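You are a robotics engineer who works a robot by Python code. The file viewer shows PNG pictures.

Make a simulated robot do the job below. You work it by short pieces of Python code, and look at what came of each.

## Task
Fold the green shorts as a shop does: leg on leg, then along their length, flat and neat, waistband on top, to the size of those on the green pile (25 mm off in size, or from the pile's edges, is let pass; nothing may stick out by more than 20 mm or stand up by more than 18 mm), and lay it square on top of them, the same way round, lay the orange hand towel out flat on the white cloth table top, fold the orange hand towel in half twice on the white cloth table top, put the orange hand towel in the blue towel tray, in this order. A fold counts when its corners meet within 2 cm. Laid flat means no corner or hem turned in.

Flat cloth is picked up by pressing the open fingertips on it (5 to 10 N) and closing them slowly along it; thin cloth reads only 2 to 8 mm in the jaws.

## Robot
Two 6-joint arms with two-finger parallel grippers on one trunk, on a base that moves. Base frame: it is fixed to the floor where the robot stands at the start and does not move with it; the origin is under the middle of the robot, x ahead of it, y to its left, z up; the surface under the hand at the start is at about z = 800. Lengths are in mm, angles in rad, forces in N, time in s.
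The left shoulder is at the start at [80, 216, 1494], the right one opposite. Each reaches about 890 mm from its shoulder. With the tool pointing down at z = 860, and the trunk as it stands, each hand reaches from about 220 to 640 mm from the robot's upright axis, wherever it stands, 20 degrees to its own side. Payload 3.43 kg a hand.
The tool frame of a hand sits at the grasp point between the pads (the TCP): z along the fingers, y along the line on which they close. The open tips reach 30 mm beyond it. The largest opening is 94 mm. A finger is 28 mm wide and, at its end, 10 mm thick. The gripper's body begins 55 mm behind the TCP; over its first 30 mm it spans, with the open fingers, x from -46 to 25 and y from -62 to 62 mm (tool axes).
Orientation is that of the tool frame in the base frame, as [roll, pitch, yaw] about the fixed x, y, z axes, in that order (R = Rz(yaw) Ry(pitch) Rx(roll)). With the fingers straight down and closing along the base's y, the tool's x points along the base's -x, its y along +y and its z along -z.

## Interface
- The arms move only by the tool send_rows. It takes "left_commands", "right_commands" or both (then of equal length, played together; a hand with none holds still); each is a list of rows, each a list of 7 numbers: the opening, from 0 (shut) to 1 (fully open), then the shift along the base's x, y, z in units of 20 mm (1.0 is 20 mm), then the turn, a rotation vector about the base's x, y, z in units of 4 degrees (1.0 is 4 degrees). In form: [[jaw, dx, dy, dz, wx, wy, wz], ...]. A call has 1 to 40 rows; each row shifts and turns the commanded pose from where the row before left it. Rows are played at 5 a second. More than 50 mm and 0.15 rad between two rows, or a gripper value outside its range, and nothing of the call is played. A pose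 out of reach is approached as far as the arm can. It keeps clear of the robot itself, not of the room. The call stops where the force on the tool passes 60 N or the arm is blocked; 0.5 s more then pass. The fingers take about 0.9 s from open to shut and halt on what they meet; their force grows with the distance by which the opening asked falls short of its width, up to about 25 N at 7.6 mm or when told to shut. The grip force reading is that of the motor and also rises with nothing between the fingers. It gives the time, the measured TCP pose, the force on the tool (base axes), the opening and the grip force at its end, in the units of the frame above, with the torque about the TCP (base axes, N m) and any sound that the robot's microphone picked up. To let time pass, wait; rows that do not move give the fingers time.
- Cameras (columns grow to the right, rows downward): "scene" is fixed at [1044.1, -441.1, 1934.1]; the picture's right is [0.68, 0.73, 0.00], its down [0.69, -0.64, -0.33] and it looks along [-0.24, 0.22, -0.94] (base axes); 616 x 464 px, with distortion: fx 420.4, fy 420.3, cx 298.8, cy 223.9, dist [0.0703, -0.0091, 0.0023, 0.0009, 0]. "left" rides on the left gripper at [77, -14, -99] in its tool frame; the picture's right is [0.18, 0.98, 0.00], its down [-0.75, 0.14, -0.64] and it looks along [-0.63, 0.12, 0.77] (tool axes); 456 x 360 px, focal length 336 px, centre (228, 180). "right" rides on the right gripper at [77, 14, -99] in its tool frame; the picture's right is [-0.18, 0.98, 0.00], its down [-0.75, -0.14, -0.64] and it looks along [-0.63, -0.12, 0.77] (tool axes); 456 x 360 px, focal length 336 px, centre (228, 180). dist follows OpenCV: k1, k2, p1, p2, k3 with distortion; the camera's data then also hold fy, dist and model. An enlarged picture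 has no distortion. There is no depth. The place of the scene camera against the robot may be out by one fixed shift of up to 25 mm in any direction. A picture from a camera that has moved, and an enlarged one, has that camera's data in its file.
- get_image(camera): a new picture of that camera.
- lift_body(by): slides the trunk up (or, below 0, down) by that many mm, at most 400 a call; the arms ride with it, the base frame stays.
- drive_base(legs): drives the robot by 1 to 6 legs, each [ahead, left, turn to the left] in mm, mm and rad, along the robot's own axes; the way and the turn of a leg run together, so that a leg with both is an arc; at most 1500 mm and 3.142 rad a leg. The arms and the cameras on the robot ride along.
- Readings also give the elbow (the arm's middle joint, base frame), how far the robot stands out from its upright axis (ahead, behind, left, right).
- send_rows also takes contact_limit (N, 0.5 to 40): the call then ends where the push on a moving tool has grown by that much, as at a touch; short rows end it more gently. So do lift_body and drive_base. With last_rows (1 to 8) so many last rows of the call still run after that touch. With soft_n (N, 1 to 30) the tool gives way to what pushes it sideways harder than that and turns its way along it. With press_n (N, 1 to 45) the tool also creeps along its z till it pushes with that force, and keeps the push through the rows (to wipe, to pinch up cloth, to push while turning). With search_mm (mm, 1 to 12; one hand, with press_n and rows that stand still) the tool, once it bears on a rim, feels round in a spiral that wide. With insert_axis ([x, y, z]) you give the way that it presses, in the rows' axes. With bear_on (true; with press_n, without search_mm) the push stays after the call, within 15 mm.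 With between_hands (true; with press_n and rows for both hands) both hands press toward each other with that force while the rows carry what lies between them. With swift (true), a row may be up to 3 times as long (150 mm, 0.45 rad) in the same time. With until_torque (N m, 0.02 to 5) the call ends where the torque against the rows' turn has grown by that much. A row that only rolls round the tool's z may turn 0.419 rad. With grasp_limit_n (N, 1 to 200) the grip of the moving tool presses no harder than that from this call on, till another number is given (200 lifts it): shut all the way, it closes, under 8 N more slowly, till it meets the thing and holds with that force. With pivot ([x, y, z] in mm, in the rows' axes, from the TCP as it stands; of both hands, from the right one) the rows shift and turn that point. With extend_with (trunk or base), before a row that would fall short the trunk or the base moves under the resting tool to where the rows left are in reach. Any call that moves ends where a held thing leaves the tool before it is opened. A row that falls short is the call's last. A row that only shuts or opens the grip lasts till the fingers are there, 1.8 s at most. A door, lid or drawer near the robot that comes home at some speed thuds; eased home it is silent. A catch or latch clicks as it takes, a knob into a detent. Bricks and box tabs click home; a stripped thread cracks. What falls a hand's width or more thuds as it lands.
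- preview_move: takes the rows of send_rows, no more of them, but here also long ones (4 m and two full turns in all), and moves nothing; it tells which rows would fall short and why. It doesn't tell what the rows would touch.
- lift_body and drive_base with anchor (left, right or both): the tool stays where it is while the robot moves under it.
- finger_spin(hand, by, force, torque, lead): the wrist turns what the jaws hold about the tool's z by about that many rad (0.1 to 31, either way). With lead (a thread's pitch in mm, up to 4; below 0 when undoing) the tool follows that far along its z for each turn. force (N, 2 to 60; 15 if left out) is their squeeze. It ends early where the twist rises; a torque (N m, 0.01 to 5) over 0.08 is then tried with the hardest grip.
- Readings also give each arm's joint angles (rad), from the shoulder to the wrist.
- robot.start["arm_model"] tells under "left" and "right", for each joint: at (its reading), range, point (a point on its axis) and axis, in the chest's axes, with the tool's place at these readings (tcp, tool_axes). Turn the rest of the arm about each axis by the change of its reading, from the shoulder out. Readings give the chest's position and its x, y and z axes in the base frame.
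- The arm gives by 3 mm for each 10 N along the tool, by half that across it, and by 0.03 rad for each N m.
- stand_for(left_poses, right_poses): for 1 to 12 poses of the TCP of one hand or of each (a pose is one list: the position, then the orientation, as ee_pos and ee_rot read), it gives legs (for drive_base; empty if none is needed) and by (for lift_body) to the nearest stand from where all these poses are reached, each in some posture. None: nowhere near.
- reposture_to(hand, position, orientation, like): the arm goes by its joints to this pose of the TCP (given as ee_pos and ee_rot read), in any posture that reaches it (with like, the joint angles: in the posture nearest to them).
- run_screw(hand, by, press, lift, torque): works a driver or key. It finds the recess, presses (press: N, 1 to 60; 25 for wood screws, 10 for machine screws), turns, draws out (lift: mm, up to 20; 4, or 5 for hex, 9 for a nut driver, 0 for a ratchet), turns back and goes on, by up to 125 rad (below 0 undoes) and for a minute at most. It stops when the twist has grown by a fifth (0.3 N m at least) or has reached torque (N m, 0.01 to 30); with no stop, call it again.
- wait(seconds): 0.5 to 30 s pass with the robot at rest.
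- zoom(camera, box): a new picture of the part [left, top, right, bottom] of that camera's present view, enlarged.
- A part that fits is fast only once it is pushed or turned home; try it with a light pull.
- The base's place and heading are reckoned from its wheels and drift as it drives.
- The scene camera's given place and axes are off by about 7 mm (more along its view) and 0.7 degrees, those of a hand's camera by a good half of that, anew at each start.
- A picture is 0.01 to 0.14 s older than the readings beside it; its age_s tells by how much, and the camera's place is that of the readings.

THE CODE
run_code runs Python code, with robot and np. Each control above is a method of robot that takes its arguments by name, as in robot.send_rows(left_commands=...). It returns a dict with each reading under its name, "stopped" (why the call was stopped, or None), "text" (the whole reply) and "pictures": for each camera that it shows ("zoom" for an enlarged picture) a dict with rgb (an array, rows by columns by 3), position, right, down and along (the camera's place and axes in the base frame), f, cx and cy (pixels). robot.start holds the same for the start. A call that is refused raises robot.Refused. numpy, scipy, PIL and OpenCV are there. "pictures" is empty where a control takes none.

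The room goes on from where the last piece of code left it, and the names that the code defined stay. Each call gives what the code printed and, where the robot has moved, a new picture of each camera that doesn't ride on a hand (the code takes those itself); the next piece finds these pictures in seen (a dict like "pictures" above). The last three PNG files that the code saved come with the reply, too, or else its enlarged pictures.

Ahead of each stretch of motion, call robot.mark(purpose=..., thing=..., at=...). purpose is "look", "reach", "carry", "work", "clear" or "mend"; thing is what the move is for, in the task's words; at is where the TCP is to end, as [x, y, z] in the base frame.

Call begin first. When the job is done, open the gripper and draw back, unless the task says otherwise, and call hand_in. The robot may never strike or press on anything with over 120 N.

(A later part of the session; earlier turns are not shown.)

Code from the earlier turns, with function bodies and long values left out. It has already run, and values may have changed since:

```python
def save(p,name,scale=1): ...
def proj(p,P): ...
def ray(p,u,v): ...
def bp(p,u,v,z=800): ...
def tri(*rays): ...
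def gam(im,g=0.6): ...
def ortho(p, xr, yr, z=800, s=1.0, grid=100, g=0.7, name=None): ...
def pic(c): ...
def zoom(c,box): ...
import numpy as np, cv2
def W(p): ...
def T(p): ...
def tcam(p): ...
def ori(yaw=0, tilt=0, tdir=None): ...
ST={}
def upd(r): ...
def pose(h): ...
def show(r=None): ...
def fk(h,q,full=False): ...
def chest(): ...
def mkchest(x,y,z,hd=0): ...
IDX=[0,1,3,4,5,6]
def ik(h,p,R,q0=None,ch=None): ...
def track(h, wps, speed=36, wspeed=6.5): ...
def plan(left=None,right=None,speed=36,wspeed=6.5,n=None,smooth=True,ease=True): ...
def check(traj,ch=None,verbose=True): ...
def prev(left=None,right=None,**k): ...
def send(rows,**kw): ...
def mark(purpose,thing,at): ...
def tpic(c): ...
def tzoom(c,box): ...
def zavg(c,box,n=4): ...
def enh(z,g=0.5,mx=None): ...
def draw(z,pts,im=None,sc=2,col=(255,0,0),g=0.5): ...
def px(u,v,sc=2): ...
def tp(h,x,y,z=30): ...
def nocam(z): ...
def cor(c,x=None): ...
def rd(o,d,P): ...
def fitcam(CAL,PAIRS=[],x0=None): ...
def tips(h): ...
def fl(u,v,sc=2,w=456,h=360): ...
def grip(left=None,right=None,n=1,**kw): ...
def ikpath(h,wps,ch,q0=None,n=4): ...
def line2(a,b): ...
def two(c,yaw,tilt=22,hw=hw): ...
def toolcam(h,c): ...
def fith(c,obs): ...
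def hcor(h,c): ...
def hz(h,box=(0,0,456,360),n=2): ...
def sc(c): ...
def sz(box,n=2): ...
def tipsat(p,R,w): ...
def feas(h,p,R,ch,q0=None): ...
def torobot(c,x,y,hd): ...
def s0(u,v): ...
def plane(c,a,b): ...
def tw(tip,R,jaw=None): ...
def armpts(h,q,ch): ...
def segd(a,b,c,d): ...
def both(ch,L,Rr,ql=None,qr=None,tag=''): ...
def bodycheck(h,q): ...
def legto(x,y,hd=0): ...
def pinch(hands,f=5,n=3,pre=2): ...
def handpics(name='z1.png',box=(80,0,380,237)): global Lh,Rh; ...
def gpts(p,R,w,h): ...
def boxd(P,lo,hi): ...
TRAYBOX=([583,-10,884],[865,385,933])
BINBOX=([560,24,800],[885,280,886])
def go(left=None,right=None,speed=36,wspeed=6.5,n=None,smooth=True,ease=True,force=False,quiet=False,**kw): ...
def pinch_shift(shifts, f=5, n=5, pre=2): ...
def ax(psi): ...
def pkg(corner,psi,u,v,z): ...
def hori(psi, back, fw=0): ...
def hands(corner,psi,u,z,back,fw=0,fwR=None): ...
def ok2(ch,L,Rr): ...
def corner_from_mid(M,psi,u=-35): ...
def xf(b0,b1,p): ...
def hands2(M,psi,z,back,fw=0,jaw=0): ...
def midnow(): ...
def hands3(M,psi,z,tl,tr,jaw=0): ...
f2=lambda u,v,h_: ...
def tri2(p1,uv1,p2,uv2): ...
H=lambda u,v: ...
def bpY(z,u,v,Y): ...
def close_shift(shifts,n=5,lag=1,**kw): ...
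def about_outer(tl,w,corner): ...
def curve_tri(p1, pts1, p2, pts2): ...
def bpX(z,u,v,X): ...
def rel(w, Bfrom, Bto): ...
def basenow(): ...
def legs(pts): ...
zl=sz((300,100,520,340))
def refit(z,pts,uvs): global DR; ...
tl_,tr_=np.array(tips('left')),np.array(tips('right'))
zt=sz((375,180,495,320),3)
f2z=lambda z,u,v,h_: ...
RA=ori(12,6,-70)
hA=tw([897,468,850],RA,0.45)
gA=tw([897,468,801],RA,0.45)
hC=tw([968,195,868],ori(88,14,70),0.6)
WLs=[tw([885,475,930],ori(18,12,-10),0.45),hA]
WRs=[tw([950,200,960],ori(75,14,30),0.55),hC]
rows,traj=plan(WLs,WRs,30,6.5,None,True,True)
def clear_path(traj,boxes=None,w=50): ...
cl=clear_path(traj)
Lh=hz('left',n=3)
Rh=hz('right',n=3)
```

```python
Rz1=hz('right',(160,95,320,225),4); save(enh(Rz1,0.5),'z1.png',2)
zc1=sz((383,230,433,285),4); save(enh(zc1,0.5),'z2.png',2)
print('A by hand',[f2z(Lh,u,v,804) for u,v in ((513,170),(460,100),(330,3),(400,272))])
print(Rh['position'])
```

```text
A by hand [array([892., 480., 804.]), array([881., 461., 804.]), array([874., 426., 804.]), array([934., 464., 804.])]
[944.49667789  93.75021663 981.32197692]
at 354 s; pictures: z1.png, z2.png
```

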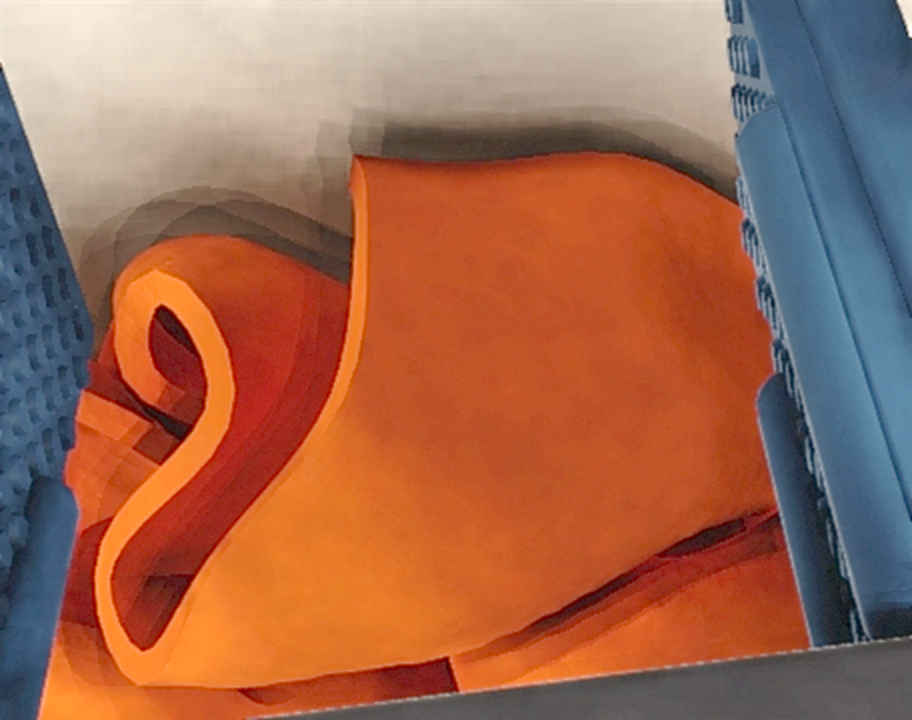

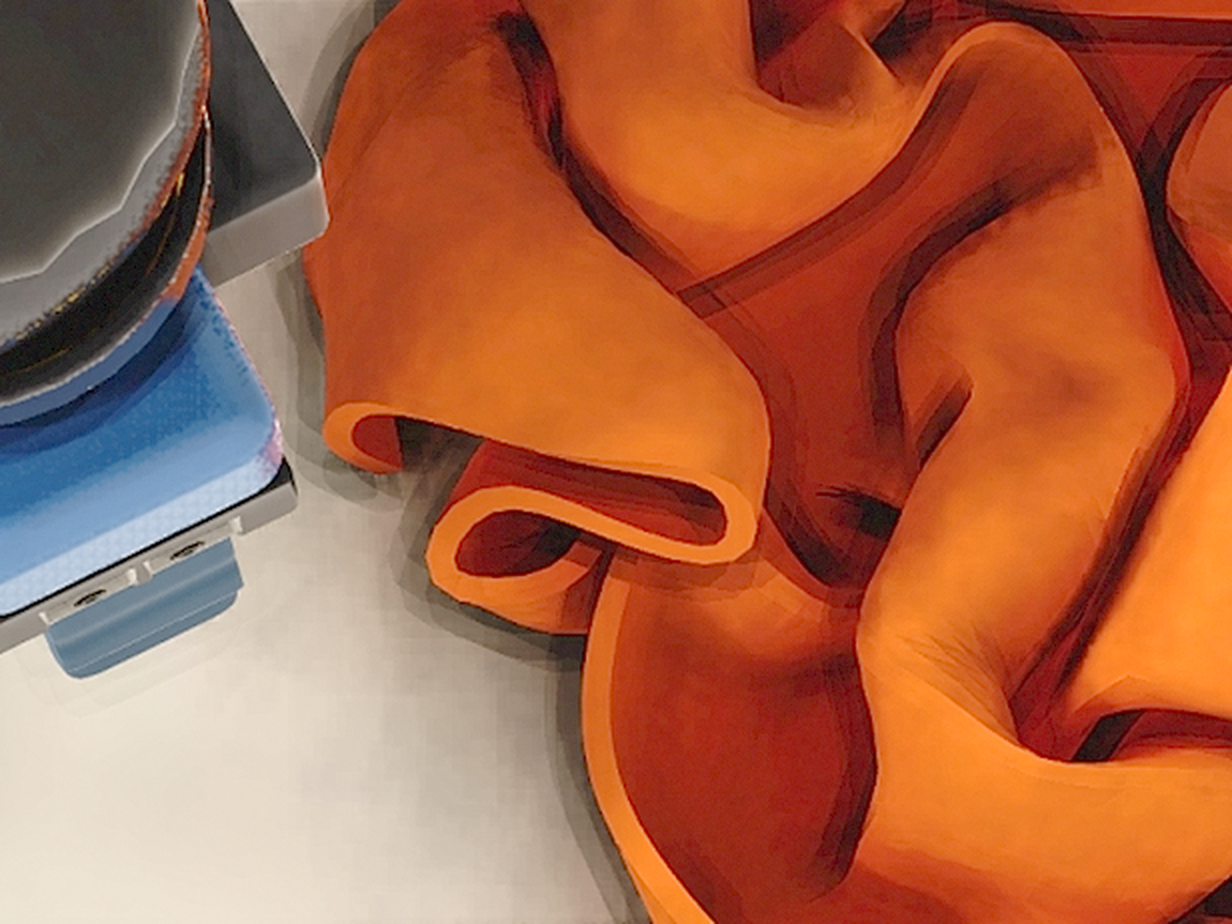

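```python
edge_s=[(400,468),(360,462),(335,440),(345,412),(400,408),(480,430),(600,458),(700,475),(740,500),(735,545),(690,552),(600,520),(520,495),(460,515),(435,560),(470,590),(540,590),(590,560)]
curve_tri(Rz1,[(358,157),(358,200),(358,280),(348,360),(310,440),(240,520),(190,600),(150,665),(108,600),(125,520),(190,460),(218,380),(190,300),(150,275)],zc1,edge_s)
print('bottom edge',[f2z(Rz1,u,v,802) for u,v in ((358,157),(480,160),(620,153),(738,205))])
print('scene left outline',[[f2z(zc1,u,v,h_) for u,v in ((325,420),(322,330),(305,260),(330,120),(380,20))] for h_ in (805,825)])
```

```text
(358, 157) (array([992.2, 261.4, 802.8]), 0.1) [394. 467.]
(358, 200) (array([988.1, 248.5, 823.9]), 0.2) [339. 443.]
(358, 280) (array([995.5, 276.5, 810.6]), 0.0) [497. 434.]
(348, 360) (array([989.9, 253.8, 844.1]), 0.2) [400. 408.]
(310, 440) (array([992.2, 248.9, 859.1]), 0.0) [400. 408.]
(240, 520) (array([993.7, 232.7, 880.5]), 0.0) [341. 424.]
(190, 600) (array([1013.6,  273.7,  861.9]), 0.0) [614. 460.]
(150, 665) (array([998. , 225.1, 900.4]), 0.1) [336. 436.]
(108, 600) (array([1019.2,  262.3,  868.3]), 0.0) [577. 513.]
(125, 520) (array([1029.1,  286.8,  839.3]), 0.1) [703. 550.]
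(190, 460) (array([1011.8,  263.8,  848.3]), 0.1) [531. 499.]
(218, 380) (array([1025.5,  306.4,  800. ]), 0.1) [736. 539.]
(190, 300) (array([1010.1,  253.7,  831.7]), 0.1) [446. 541.]
(150, 275) (array([1016.1,  254.3,  826. ]), 0.1) [460. 581.]
bottom edge [array([992., 262., 802.]), array([977., 266., 802.]), array([958., 268., 802.]), array([944., 281., 802.])]
scene left outline [[array([981., 254., 805.]), array([968., 261., 805.]), array([956., 264., 805.]), array([937., 280., 805.]), array([925., 295., 805.])], [array([984., 248., 825.]), array([971., 255., 825.]), array([960., 258., 825.]), array([941., 273., 825.]), array([929., 288., 825.])]]
at 354 s; pictures: none, as the robot has not moved
```

```python
TRAYBOX=([589,-12,884],[871,383,933]); BINBOX=([566,22,800],[891,278,886])
for yaw,tl,td in ((30,13,95),(40,13,90),(40,14,80),(50,14,90)):
    RC=ori(yaw,tl,td); yv=RC[:,1]
    out=[]
    for cz in (1320,1290):
        ch=mkchest(293,245,cz,1.0)
        for P in ((995,236,846),(974,296,812)):
            w=tw(np.array(P)-yv*31,RC,0.55); e,q=feas('right',w[0],RC,ch,ST['right_joint angles']); G=gpts(w[0],RC,52,'right')
            out.append((cz,round(e),round(q[3],2),round(boxd(G,*TRAYBOX)),round(boxd(G,*BINBOX))))
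    print(yaw,tl,td,yv.round(2),out)
for cz in (1320,1290):
    print([np.round(feas('left',w[0],RA,mkchest(293,245,cz,1.0),ST['left_joint angles'])[1][5],2) for w in (hA,gA)])
```

```text
30 13 95 [-0.5   0.84  0.2 ] [(1320, 10, np.float64(0.22), 42, 61), (1320, 16, np.float64(0.22), 20, 24), (1290, 3, np.float64(0.22), 42, 61), (1290, 7, np.float64(0.22), 20, 24)]
40 13 90 [-0.64  0.75  0.17] [(1320, 10, np.float64(0.22), 48, 60), (1320, 16, np.float64(0.22), 27, 20), (1290, 3, np.float64(0.22), 48, 60), (1290, 8, np.float64(0.22), 27, 20)]
40 14 80 [-0.65  0.75  0.16] [(1320, 3, np.float64(0.22), 44, 54), (1320, 9, np.float64(0.22), 22, 14), (1290, 0, np.float64(0.48), 44, 54), (1290, 1, np.float64(0.22), 22, 14)]
50 14 90 [-0.77  0.62  0.16] [(1320, 13, np.float64(0.22), 59, 62), (1320, 19, np.float64(0.22), 38, 23), (1290, 5, np.float64(0.22), 59, 62), (1290, 10, np.float64(0.22), 38, 23)]
[np.float64(-1.85), np.float64(-1.71)]
[np.float64(-1.94), np.float64(-1.8)]
at 354 s; pictures: none, as the robot has not moved
```

```python
for b in ((315,275,3),(315,285,5),(315,270,7)):
  for yaw,tl,td in ((33,13,92),):
    RC=ori(yaw,tl,td); yv=RC[:,1]
    out=[]
    for cz in (1375,1345):
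        ch=mkchest(b[0],b[1],cz,b[2])
        for P in ((995,236,846),(974,296,812)):
            w=tw(np.array(P)-yv*31,RC,0.55); e,q=feas('right',w[0],RC,ch,ST['right_joint angles'])
            out.append((cz,round(e),float(round(q[3],2))))
    e,q=feas('left',gA[0],RA,mkchest(b[0],b[1],1375,b[2]),ST['left_joint angles'])
    print(b,out,round(e),q[IDX].round(2))
```

```text
(315, 275, 3) [(1375, 2, 0.22), (1375, 9, 0.22), (1345, 0, 0.56), (1345, 0, 0.39)] 0 [-0.06  0.44  1.16  0.1  -1.56  0.22]
(315, 285, 5) [(1375, 0, 0.46), (1375, 2, 0.22), (1345, 0, 0.68), (1345, 0, 0.59)] 0 [-0.12  0.46  1.12  0.1  -1.54  0.24]
(315, 270, 7) [(1375, 0, 0.56), (1375, 0, 0.32), (1345, 0, 0.74), (1345, 0, 0.64)] 0 [-0.13  0.49  1.08  0.1  -1.53  0.21]
at 354 s; pictures: none, as the robot has not moved
```

```python
RC=ori(33,13,92); yv=RC[:,1]
inner=lambda P,j=0.55: tw(np.array(P,float)-yv*(j*94/2+5),RC,j)
mark('reach','orange hand towel',inner((995,236,846))[0])
r=upd(robot.drive_base(legs=[legto(312,272,8)],anchor='both')); show(r)
gA=tw([897,468,803],RA,0.47)
c0=inner((996,234,845))
rows,traj=plan([gA],[c0],20,6.5,None,True,True); print(clear_path(traj))
r=go(left=[gA],right=[c0],speed=20)
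Lh=hz('left',n=3); Rh=hz('right',n=3)
save(enh(Lh,0.6),'z1.png',2); save(enh(Rh,0.55),'z2.png',2)
print('A',[f2z(Lh,u,v,804) for u,v in ((513,170),)])
```

```text
left [898.8 468.  878.6] z [ 0.03 -0.1  -0.99] yaw 12.2 w 43.0 gf 0.0 F [ 0.2 -0.5  0. ] q [-0.148, 0.515, 0.0, 1.189, 0.099, -1.67, 0.232]
right [968.5 188.  898. ] z [ 0.08  0.23 -0.97] yaw 87.6 w 56.2 gf 0.0 F [-0.6 -0.3 -0.3] q [0.0, 0.531, 0.0, 1.206, 0.216, -1.62, -1.375]
base [311. 271.] 8.2 chest z 1374.8 t 356.0
{'left': array([30., 29., 29., 29., 29., 29., 29., 30., 30., 30., 30., 30.]), 'right': array([32., 33., 35., 39., 43., 42., 40., 39., 40., 41., 42., 43.])}
left [895.7 471.1 833.5] z [ 0.03 -0.1  -0.99] yaw 12.2 w 43.0 gf 0.1 F [-1.   0.1  1.5] q [-0.143, 0.515, 0.0, 1.044, 0.099, -1.529, 0.213]
right [1013.3  201.5  867.9] z [-0.01  0.22 -0.97] yaw 33.6 w 52.5 gf 0.1 F [ 0.   0.  -0.3] q [-0.01, 0.833, 0.0, 0.567, 0.229, -1.379, -0.468]
base [311. 271.] 8.2 chest z 1374.8 t 358.9
A [array([872., 476., 804.])]
at 359 s; pictures: scene, z1.png, z2.png
```

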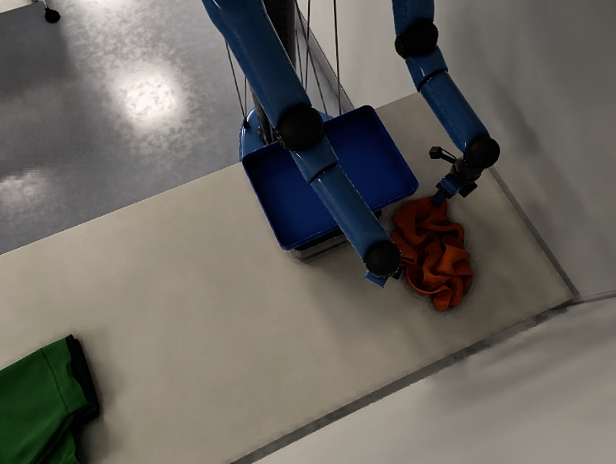

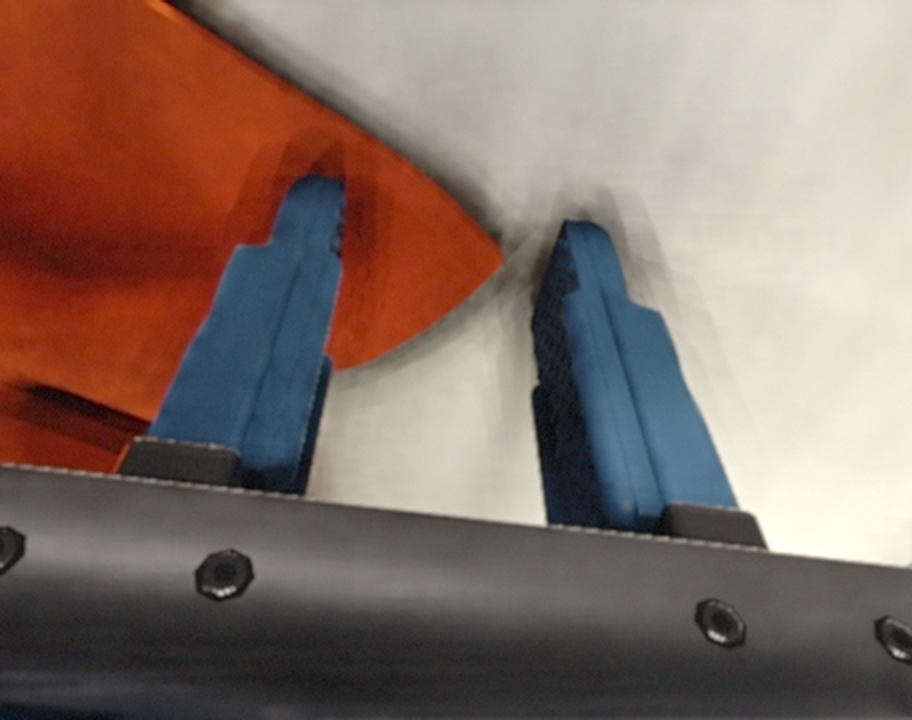

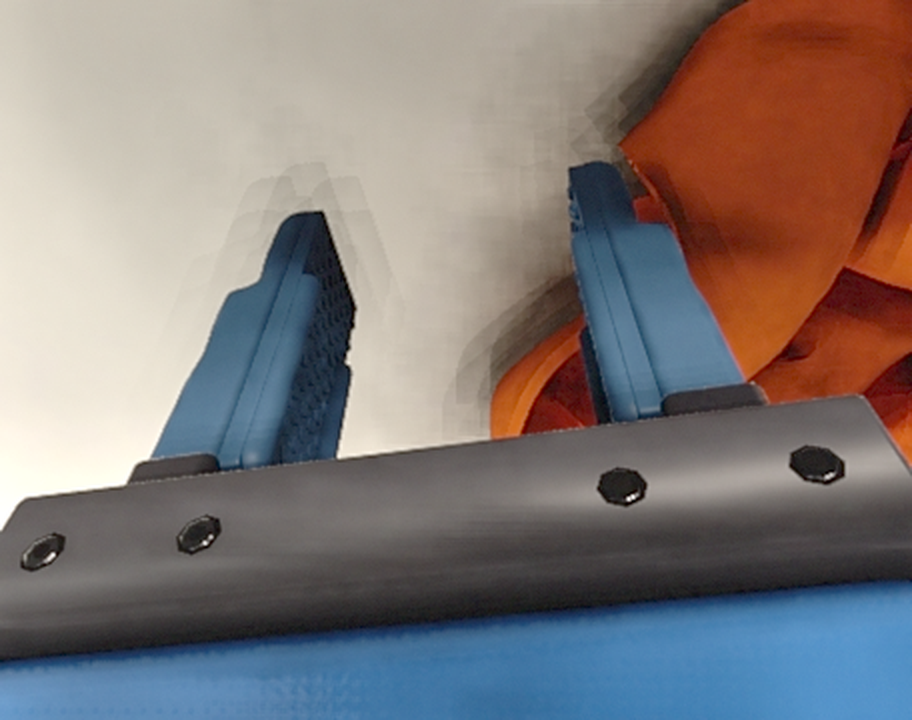

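```python
print('C',f2z(Rh,620,146,803), tri2(Rh,H(620,146),Rz1,H(358,157)))
WRs=[inner((986,252,843)),inner((979,272,836)),inner((973,288,824))]
rows,traj=plan(None,WRs,12,6.5,None,True,True); print(clear_path(traj))
mark('work','orange hand towel (corner)',WRs[-1][0])
r=go(right=WRs,speed=12)
Rh=hz('right',n=3); save(enh(Rh,0.55),'z2.png',2)
zl=sz((370,215,450,295),3); save(enh(zl,0.5),'z1.png',1.5)
```

```text
C [995. 260. 803.] (array([990.7, 253. , 812.4]), 2.2)
{'right': array([44., 41., 36., 31., 28., 24., 21., 20.])}
left [895.7 471.1 833.5] z [ 0.03 -0.1  -0.99] yaw 12.2 w 43.0 gf 0.0 F [ 0.3 -0.2  2.3] q [-0.143, 0.515, 0.0, 1.044, 0.099, -1.529, 0.213]
right [990.6 257.2 848.5] z [-0.01  0.22 -0.97] yaw 33.7 w 52.5 gf 0.1 F [-0.1 -0.3  0.3] q [-0.108, 0.796, 0.0, 0.572, 0.227, -1.326, -0.379]
base [311. 271.] 8.2 chest z 1374.8 t 360.9
at 361 s; pictures: scene, z2.png, z1.png
```

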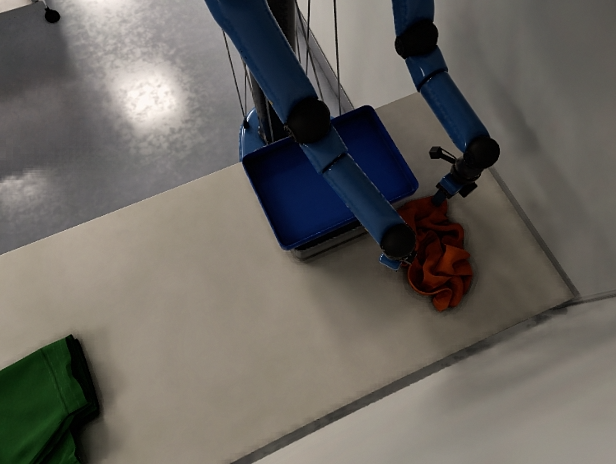

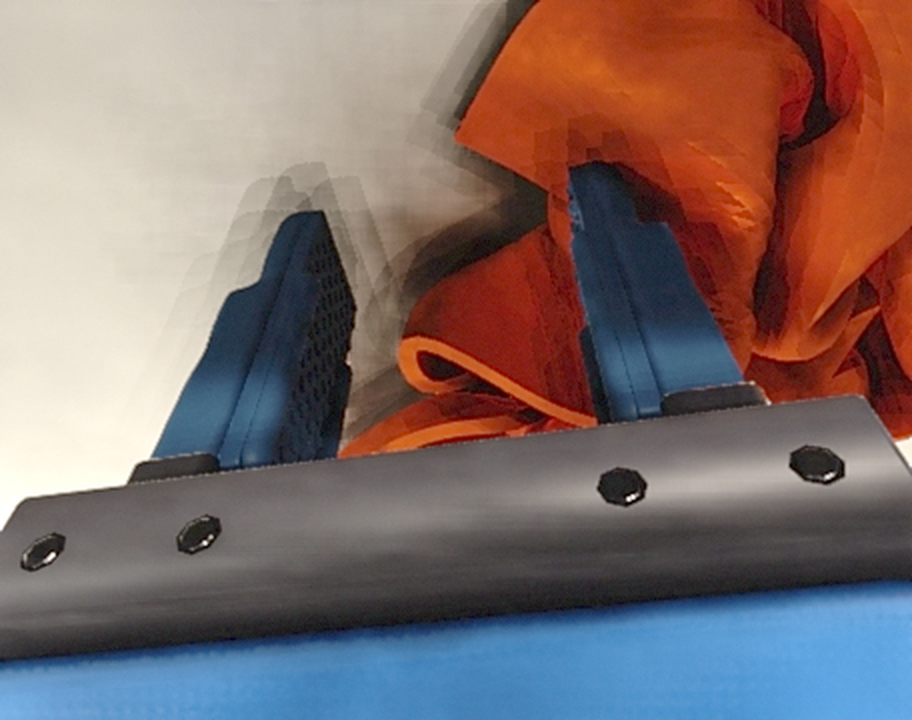

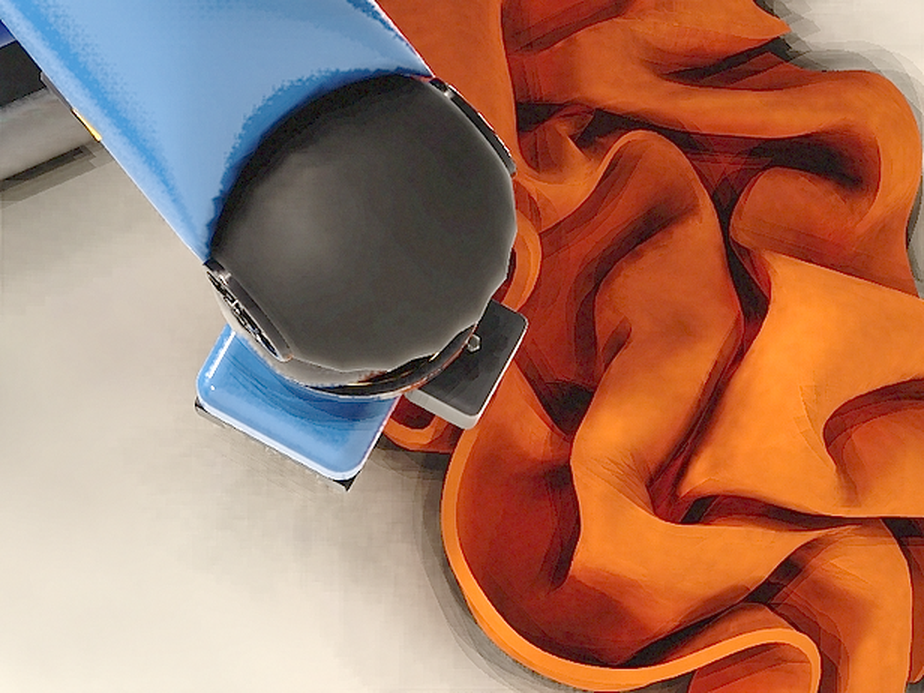

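```python
for h_ in (803,810,817,824): print(h_,[f2z(Rh,u,v,h_) for u,v in ((457,143),(548,190),(490,70),(535,2))])
print(np.round(tips('right')))
print(Rh['position'])
for yaw,td in ((33,92),(20,95),(10,100),(10,110),(0,110)):
    R_=ori(yaw,14,td); y_=R_[:,1]
    for P in ((973,288,820),(968,286,814)):
        w=tw(np.array(P)-y_*31,R_,0.55); G=gpts(w[0],R_,52,'right'); e,q=feas('right',w[0],R_,chest(),ST['right_joint angles'])
        print(yaw,td,P,round(e),round(boxd(G,*TRAYBOX)),round(boxd(G,*BINBOX)),(np.array(P)-y_*57).round())
```

```text
803 [array([975., 262., 803.]), array([979., 289., 803.]), array([957., 262., 803.]), array([942., 265., 803.])]
810 [array([972., 259., 810.]), array([976., 285., 810.]), array([956., 260., 810.]), array([941., 263., 810.])]
817 [array([969., 256., 817.]), array([973., 280., 817.]), array([954., 257., 817.]), array([940., 260., 817.])]
824 [array([966., 254., 824.]), array([970., 276., 824.]), array([952., 254., 824.]), array([939., 257., 824.])]
[[1019.  247.  815.]
 [1023.  239.  813.]
 [ 995.  232.  812.]
 [1000.  224.  810.]
 [ 986.  296.  827.]
 [ 981.  303.  828.]
 [ 962.  281.  823.]
 [ 957.  288.  825.]]
[920.75778528 206.49582475 942.27559155]
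33 92 (973, 288, 820) 0 20 28 [1004.  242.  808.]
33 92 (968, 286, 814) 0 15 22 [999. 240. 802.]
20 95 (973, 288, 820) 0 12 26 [992. 236. 807.]
20 95 (968, 286, 814) 0 7 19 [987. 234. 801.]
10 100 (973, 288, 820) 0 11 31 [983. 234. 806.]
10 100 (968, 286, 814) 0 6 25 [978. 232. 800.]
10 110 (973, 288, 820) 0 15 35 [982. 233. 806.]
10 110 (968, 286, 814) 0 10 29 [977. 231. 800.]
0 110 (973, 288, 820) 0 14 39 [972. 232. 807.]
0 110 (968, 286, 814) 0 9 33 [967. 230. 801.]
at 361 s; pictures: none, as the robot has not moved
```

```python
RC2=ori(13,13,122); y2=RC2[:,1]
inner2=lambda P,j=0.52: tw(np.array(P,float)-y2*(j*94/2+5),RC2,j)
WRs=[inner2((967,292,826)),inner2((966,292,812))]
rows,traj=plan(None,WRs,8,5,None,False,True); print(clear_path(traj)); prev(right=WRs,speed=8,wspeed=5,smooth=False)
mark('work','orange hand towel (corner)',WRs[-1][0])
r=go(right=WRs,speed=8,wspeed=5,smooth=False,contact_limit=5)
Rh=hz('right',n=3); save(enh(Rh,0.55),'z2.png',2)
print(np.round(tips('right')))
```

```text
{'right': array([20., 19., 17., 15., 14., 15., 14., 13., 13.])}
right n 8 maxerr 3.0 at 8 qend [-0.12  0.95  0.    0.22  0.23 -1.23 -0.05] maxdq 0.17
8 rows; every row is in reach
['right hand out of reach, approached as far as the arm can: row 8 (row 8: the arm is stretched; short by 5.0 mm and 0.0 rad)']
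left [895.7 471.1 833.5] z [ 0.03 -0.1  -0.99] yaw 12.2 w 43.0 gf 0.1 F [-0.9 -0.   1.1] q [-0.143, 0.515, 0.0, 1.038, 0.099, -1.522, 0.213]
right [973.  256.7 839.4] z [-0.11  0.2  -0.97] yaw 12.7 w 49.4 gf 0.0 F [-0.1 -0.6  0.4] q [-0.115, 0.969, 0.0, 0.182, 0.234, -1.22, -0.063]
base [311. 271.] 8.2 chest z 1375.8 t 363.5
[[989. 239. 803.]
 [991. 230. 801.]
 [962. 232. 805.]
 [964. 223. 803.]
 [977. 293. 815.]
 [975. 302. 817.]
 [950. 287. 817.]
 [948. 295. 819.]]
at 364 s; pictures: scene, z2.png
```

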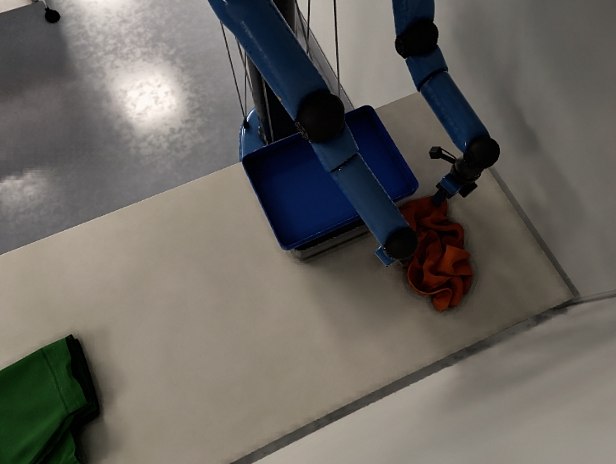

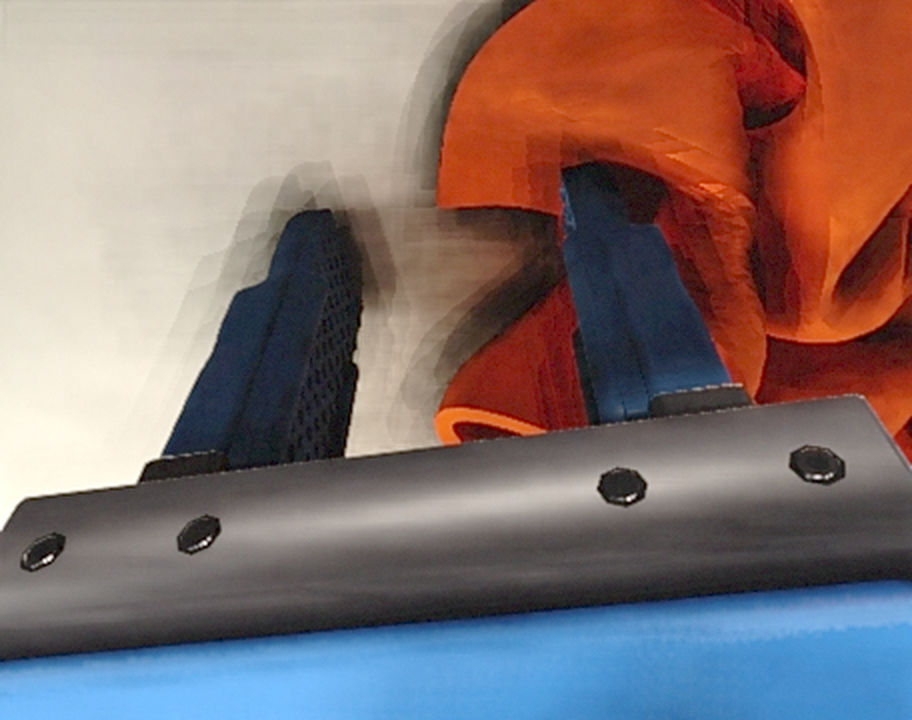

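```python
RC3=ori(-9,12,112); y3=RC3[:,1]
inner3=lambda P,j=0.52: tw(np.array(P,float)-y3*(j*94/2+5),RC3,j)
WRs=[inner3((963,294,812.5))]
rows,traj=plan(None,WRs,8,5,None,False,True); print(clear_path(traj)); prev(right=WRs,speed=8,wspeed=5,smooth=False)
G=gpts(WRs[0][0],RC3,49,'right'); print(G[np.argsort(G[:,0])[:4]].round())
zl=sz((340,190,440,270),3)
print([f2z(zl,u,v,932) for u,v in ((100,500),)]); save(enh(zl,0.6),'z1.png',2)
```

```text
{'right': array([9., 8., 7., 6., 3., 0., 0.])}
right n 6 maxerr 9.5 at 6 qend [-0.13  1.03  0.    0.03  0.23 -1.13  0.32] maxdq 0.09
6 rows; every row is in reach
[[870. 253. 923.]
 [873. 245. 962.]
 [877. 292. 930.]
 [880. 284. 969.]]
[array([905., 140., 932.])]
at 364 s; pictures: scene, z1.png
```

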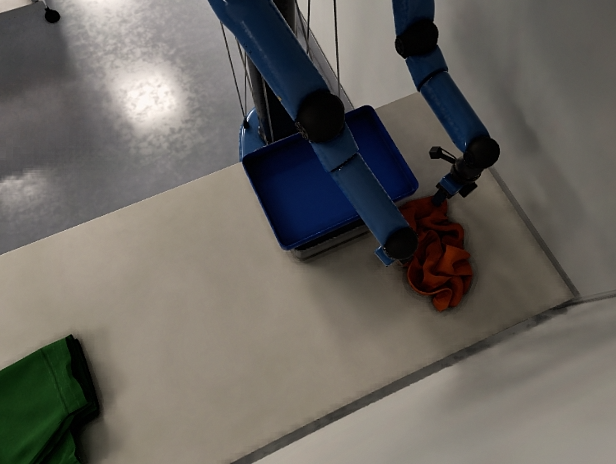

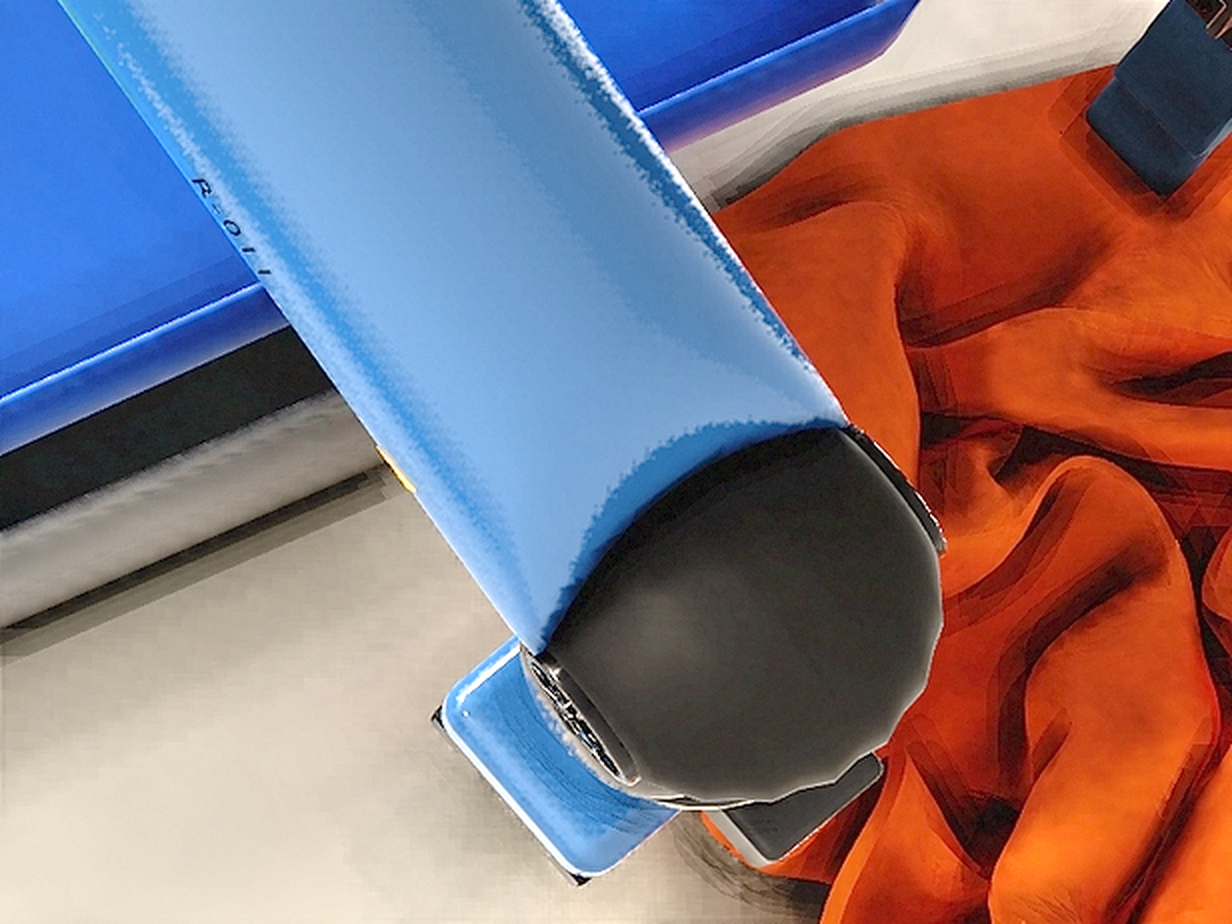

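```python
print([f2z(zl,u,v,932) for u,v in ((5,405),(250,293),(650,113),(880,8))],[f2z(zl,u,v,885) for u,v in ((5,535),(320,392))])
print(Rh['position'])
p_,R_=WRs[0][0],RC3; print('camera then',(p_+R_@np.array([77,14,-99])).round())
```

```text
[array([877., 132., 932.]), array([877., 191., 932.]), array([876., 289., 932.]), array([876., 347., 932.])] [array([892., 129., 885.]), array([892., 208., 885.])]
[910.73666196 232.43353848 947.16575719]
camera then [895. 265. 944.]
at 364 s; pictures: none, as the robot has not moved
```

```python
TRAYBOX=([595,-12,884],[878,383,933])
RC3=ori(0,11,120); y3=RC3[:,1]
w=inner3((965,294,812))
print('camera then',(w[0]+RC3@np.array([77,14,-99])).round(), feas('right',w[0],RC3,chest(),[-0.1,0.8,0,0.6,0.2,-1.3,0])[0])
mark('work','orange hand towel (corner)',w[0])
r=go(right=[w],n=4,contact_limit=5)
Rh=hz('right',n=3); save(enh(Rh,0.55),'z2.png',2)
print(np.round(tips('right')))
```

```text
camera then [901. 257. 943.] 4.287414328092888e-13
left [895.6 471.1 833.6] z [ 0.03 -0.1  -0.99] yaw 12.1 w 43.0 gf 0.0 F [1.1 0.4 1. ] q [-0.143, 0.515, 0.0, 1.042, 0.099, -1.525, 0.213]
right [969.5 258.5 836.6] z [-0.1   0.16 -0.98] yaw -0.4 w 49.3 gf 0.1 F [-0.8 -0.7  4.4] q [-0.133, 0.853, 0.0, 0.421, 0.192, -1.332, 0.222]
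base [311. 271.] 8.2 chest z 1375.3 t 364.7
[[980. 235. 801.]
 [980. 226. 800.]
 [952. 235. 804.]
 [952. 226. 802.]
 [981. 292. 811.]
 [981. 301. 812.]
 [953. 292. 813.]
 [953. 300. 815.]]
at 365 s; pictures: scene, z2.png
```

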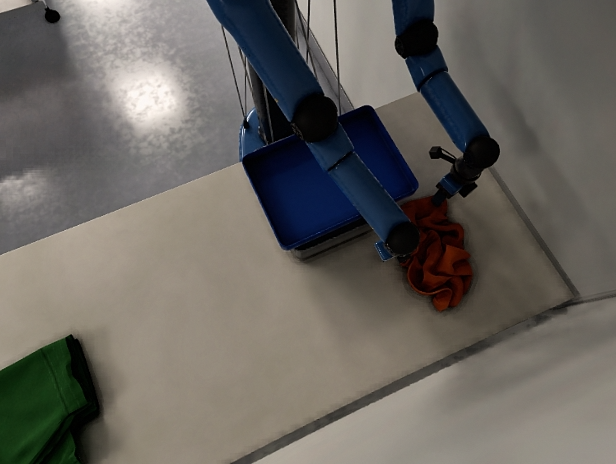

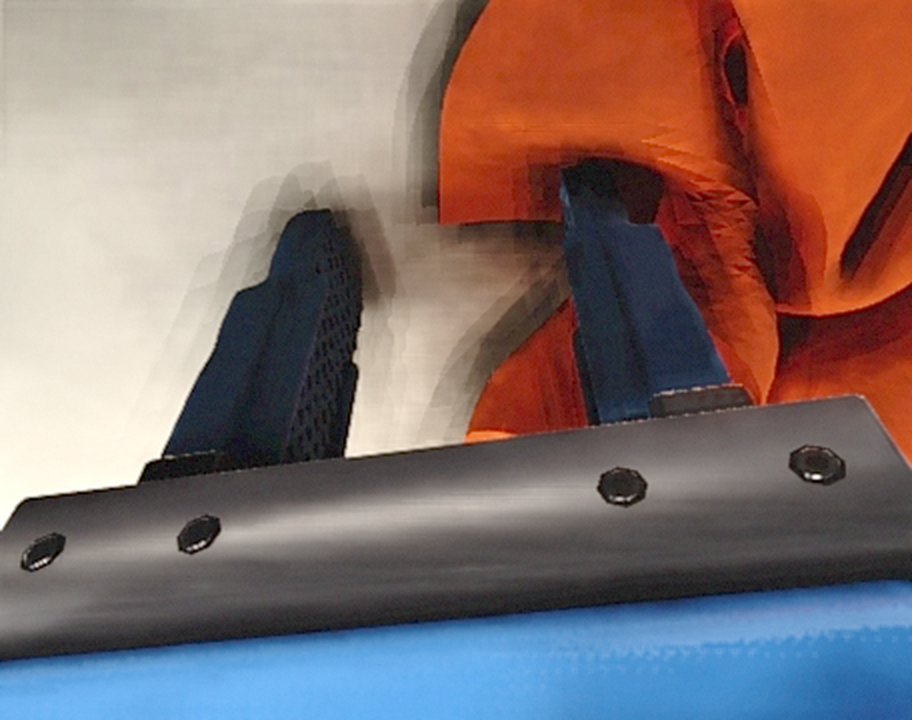

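```python
mark('work','orange hand towel (corners)',pose('left')[0])
r=pinch_shift({'left':[1.5,-7,0],'right':[0,8,0]},f=4,n=5,pre=2)
Lh=hz('left',n=2); Rh=hz('right',n=2)
save(np.hstack([enh(Lh,0.55),enh(Rh,0.55)]),'z1.png',1.5)
```

```text
left [896.3 463.6 832.9] z [ 0.04 -0.1  -0.99] yaw 12.1 w 4.5 gf 23.1 F [-0.8  0.9  1.9] q [-0.157, 0.511, 0.0, 1.045, 0.099, -1.518, 0.225]
right [968.3 267.1 832.2] z [-0.1   0.16 -0.98] yaw -0.6 w 0.0 gf 3.9 F [-0.7 -2.6  3.9] q [-0.147, 0.932, 0.0, 0.246, 0.197, -1.232, 0.218]
base [311. 271.] 8.1 chest z 1375.6 t 367.2
at 367 s; pictures: scene, z1.png
```

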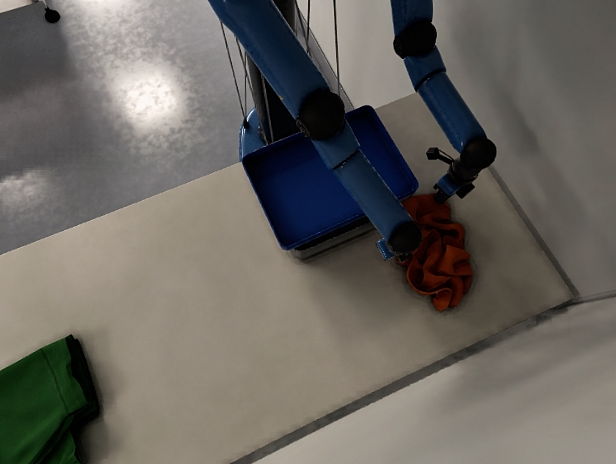

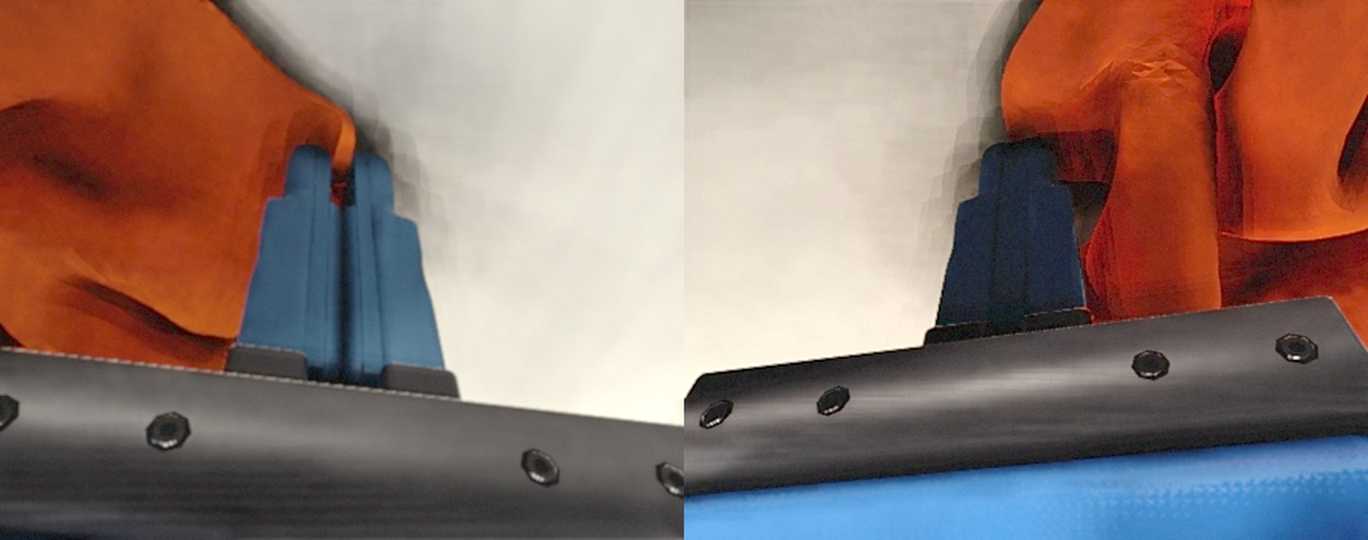

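```python
d=(W(np.array([12,-48,0.]))-W(np.zeros(3)))/20/5
mark('mend','orange hand towel (corner)',[980,219,832])
r=send({'right_commands':[[0,float(d[0]),float(d[1]),0,0,0,0]]*5},press_n=4); show(r)
p0,R0_=pose('right')
r=go(right=[tw([972,232,845],ori(20,8,80),0.55)],speed=20)
Rh=hz('right',n=3); save(enh(Rh,0.55),'z2.png',2)
```

```text
left [894.8 464.6 833.4] z [ 0.04 -0.1  -0.99] yaw 12.0 w 4.5 gf 22.9 F [ 0.7 -0.7  3.8] q [-0.157, 0.511, 0.0, 1.045, 0.099, -1.515, 0.225]
right [978.5 224.1 833.1] z [-0.1   0.17 -0.98] yaw -0.4 w 0.0 gf 3.9 F [-1.6  6.1  8.6] q [-0.066, 0.941, 0.0, 0.223, 0.204, -1.234, 0.131]
base [311. 271.] 8.2 chest z 1376.0 t 368.7
left [896.1 463.2 832.6] z [ 0.04 -0.1  -0.99] yaw 12.0 w 4.5 gf 23.2 F [0.5 0.7 4.9] q [-0.157, 0.511, 0.0, 1.051, 0.099, -1.518, 0.225]
right [971.7 224.2 868.8] z [ 0.03  0.13 -0.99] yaw 20.0 w 51.3 gf 0.0 F [-0.5 -0.1 -0.3] q [-0.098, 0.627, 0.0, 0.965, 0.117, -1.536, -0.106]
base [311. 271.] 8.2 chest z 1373.8 t 370.2
at 370 s; pictures: scene, z2.png
```

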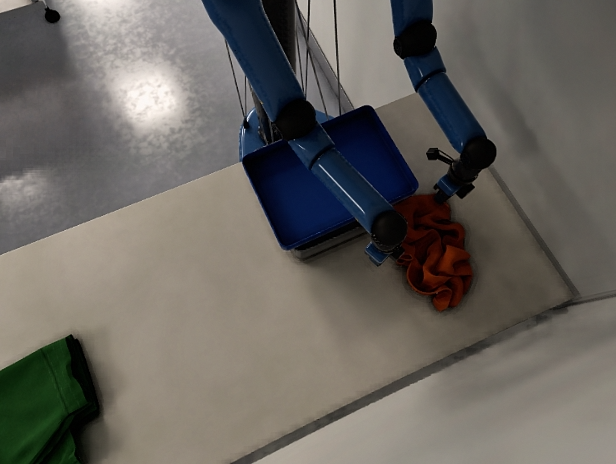

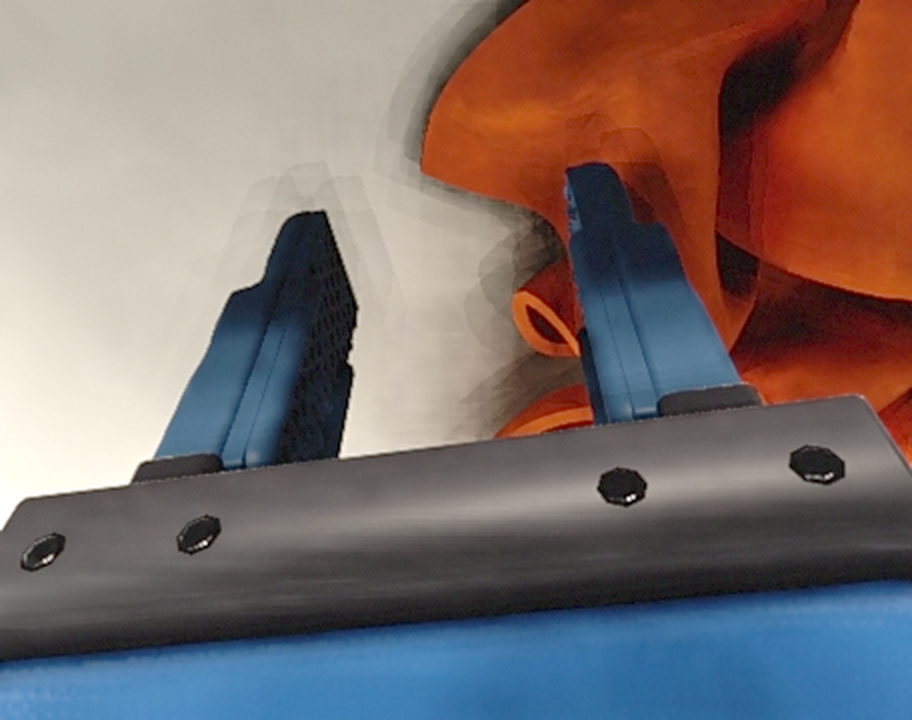

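```python
cp=[bp(Rh,u/2,v/2,804) for u,v in ((421,172),(520,205),(430,115),(470,55))]; print(np.round(cp))
e1=(cp[1]-cp[0])/np.linalg.norm(cp[1]-cp[0]); e2=(cp[2]-cp[0])/np.linalg.norm(cp[2]-cp[0]); b_=e1+e2; b_/=np.linalg.norm(b_)
hb=np.degrees(np.arctan2(b_[1],b_[0])); print(hb)
for yaw,td in ((hb-90,hb-20),(40,100)):
    RC4=ori(yaw,6,td); y4=RC4[:,1]; tipc=cp[0]+np.array([y4[0],y4[1],0])*13; tipc[2]=803
    gC=tw(tipc,RC4,0.47); G=gpts(gC[0],RC4,44,'right'); e,q=feas('right',gC[0],RC4,chest(),ST['right_joint angles'])
    print(tipc.round(),round(e),q[IDX].round(2),boxd(G,*TRAYBOX),boxd(G,*BINBOX))
a=draw(dict(Rh,rgb=enh(Rh,0.55)),tipsat(gC[0],RC4,44)); save(np.array(a),'z1.png',1)
```

```text
[[977. 224. 804.]
 [984. 253. 804.]
 [961. 224. 804.]
 [946. 232. 804.]]
127.54973106100333
[969. 234. 803.] 0 [-0.12  0.71  0.69  0.11 -1.41 -0.42] 0.0 22.860369532253024
[969. 234. 803.] 0 [-0.12  0.69  0.73  0.11 -1.42 -0.46] 0.0 21.021403404113922
at 370 s; pictures: z1.png
```

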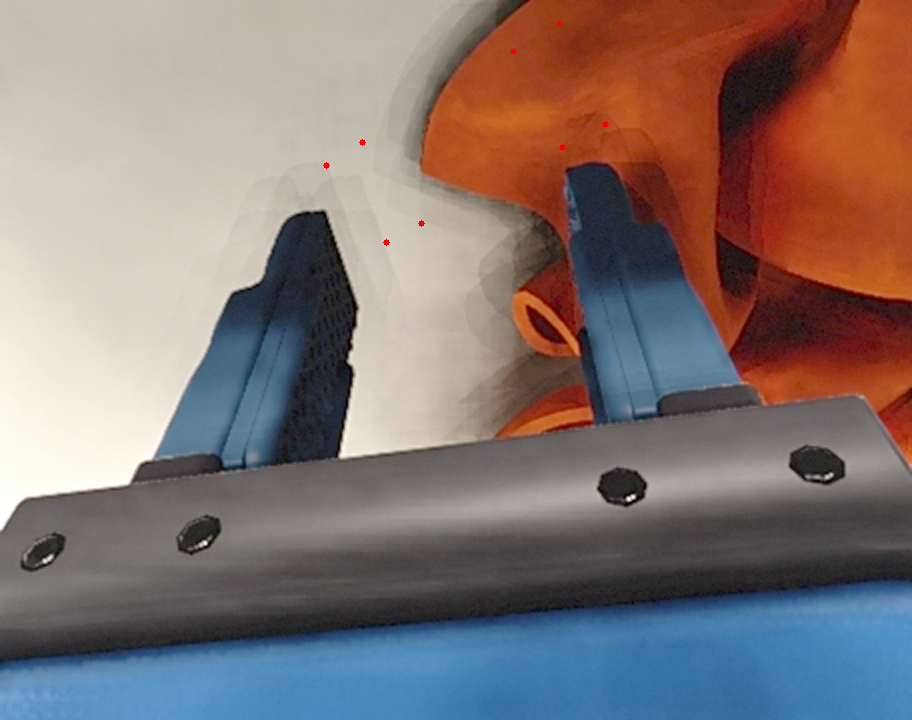

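```python
RC4=ori(47,7,138); y4=RC4[:,1]; tipc=cp[0]+np.array([y4[0],y4[1],0])*14; tipc[2]=804
gC=tw(tipc,RC4,0.47); G=gpts(gC[0],RC4,44,'right'); e,q=feas('right',gC[0],RC4,chest(),ST['right_joint angles'])
print(tipc.round(),round(e),q[IDX].round(2),boxd(G,*TRAYBOX),boxd(G,*BINBOX))
mark('mend','orange hand towel (corner)',gC[0])
r=go(right=[(gC[0]+np.array([0,0,16]),RC4,0.47),gC],speed=14)
Rh=hz('right',n=2); save(enh(Rh,0.55),'z2.png',2)
```

```text
[967. 234. 804.] 0 [-0.12  0.79  0.54  0.1  -1.41 -0.58] 7.849425889323356 23.655585234750966
left [896.1 463.2 832.6] z [ 0.04 -0.1  -0.99] yaw 12.0 w 4.5 gf 22.7 F [ 0.4 -1.2  5.5] q [-0.157, 0.511, 0.0, 1.051, 0.099, -1.518, 0.225]
right [972.6 231.4 833.9] z [-0.09  0.08 -0.99] yaw 46.8 w 44.5 gf 0.1 F [0.2 0.6 0.2] q [-0.115, 0.829, 0.0, 0.473, 0.105, -1.375, -0.586]
base [311. 271.] 8.2 chest z 1373.8 t 372.2
at 372 s; pictures: scene, z2.png
```

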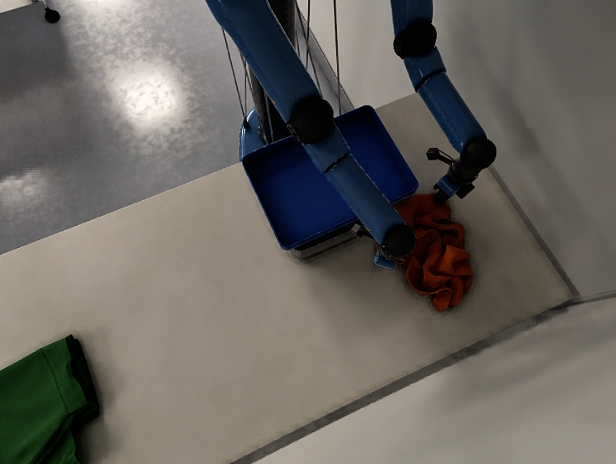

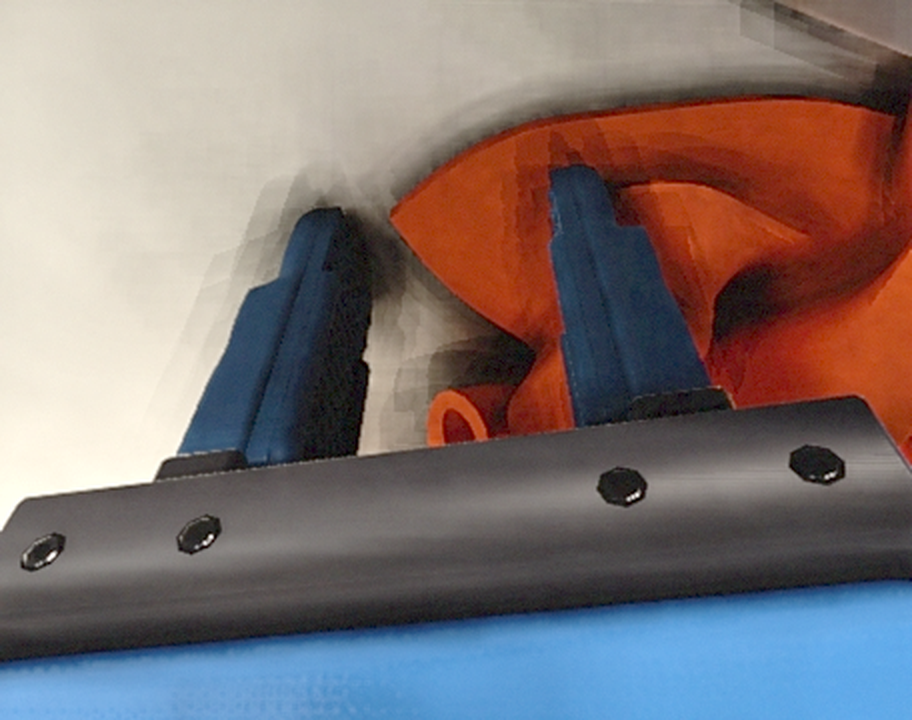

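```python
r=pinch_shift({'right':[-3,3,0]},f=4,n=5,pre=2)
Rh=hz('right',n=2); save(enh(Rh,0.55),'z2.png',2)
```

```text
left [895.7 463.3 832.6] z [ 0.04 -0.1  -0.99] yaw 12.0 w 4.5 gf 22.7 F [ 0.3 -0.3  3.9] q [-0.157, 0.511, 0.0, 1.049, 0.099, -1.52, 0.225]
right [968.3 234.1 833.8] z [-0.09  0.09 -0.99] yaw 47.1 w 4.0 gf 25.0 F [0.3 0.3 3.2] q [-0.12, 0.799, 0.0, 0.532, 0.11, -1.4, -0.583]
base [311. 271.] 8.2 chest z 1373.8 t 376.0
at 376 s; pictures: scene, z2.png
```

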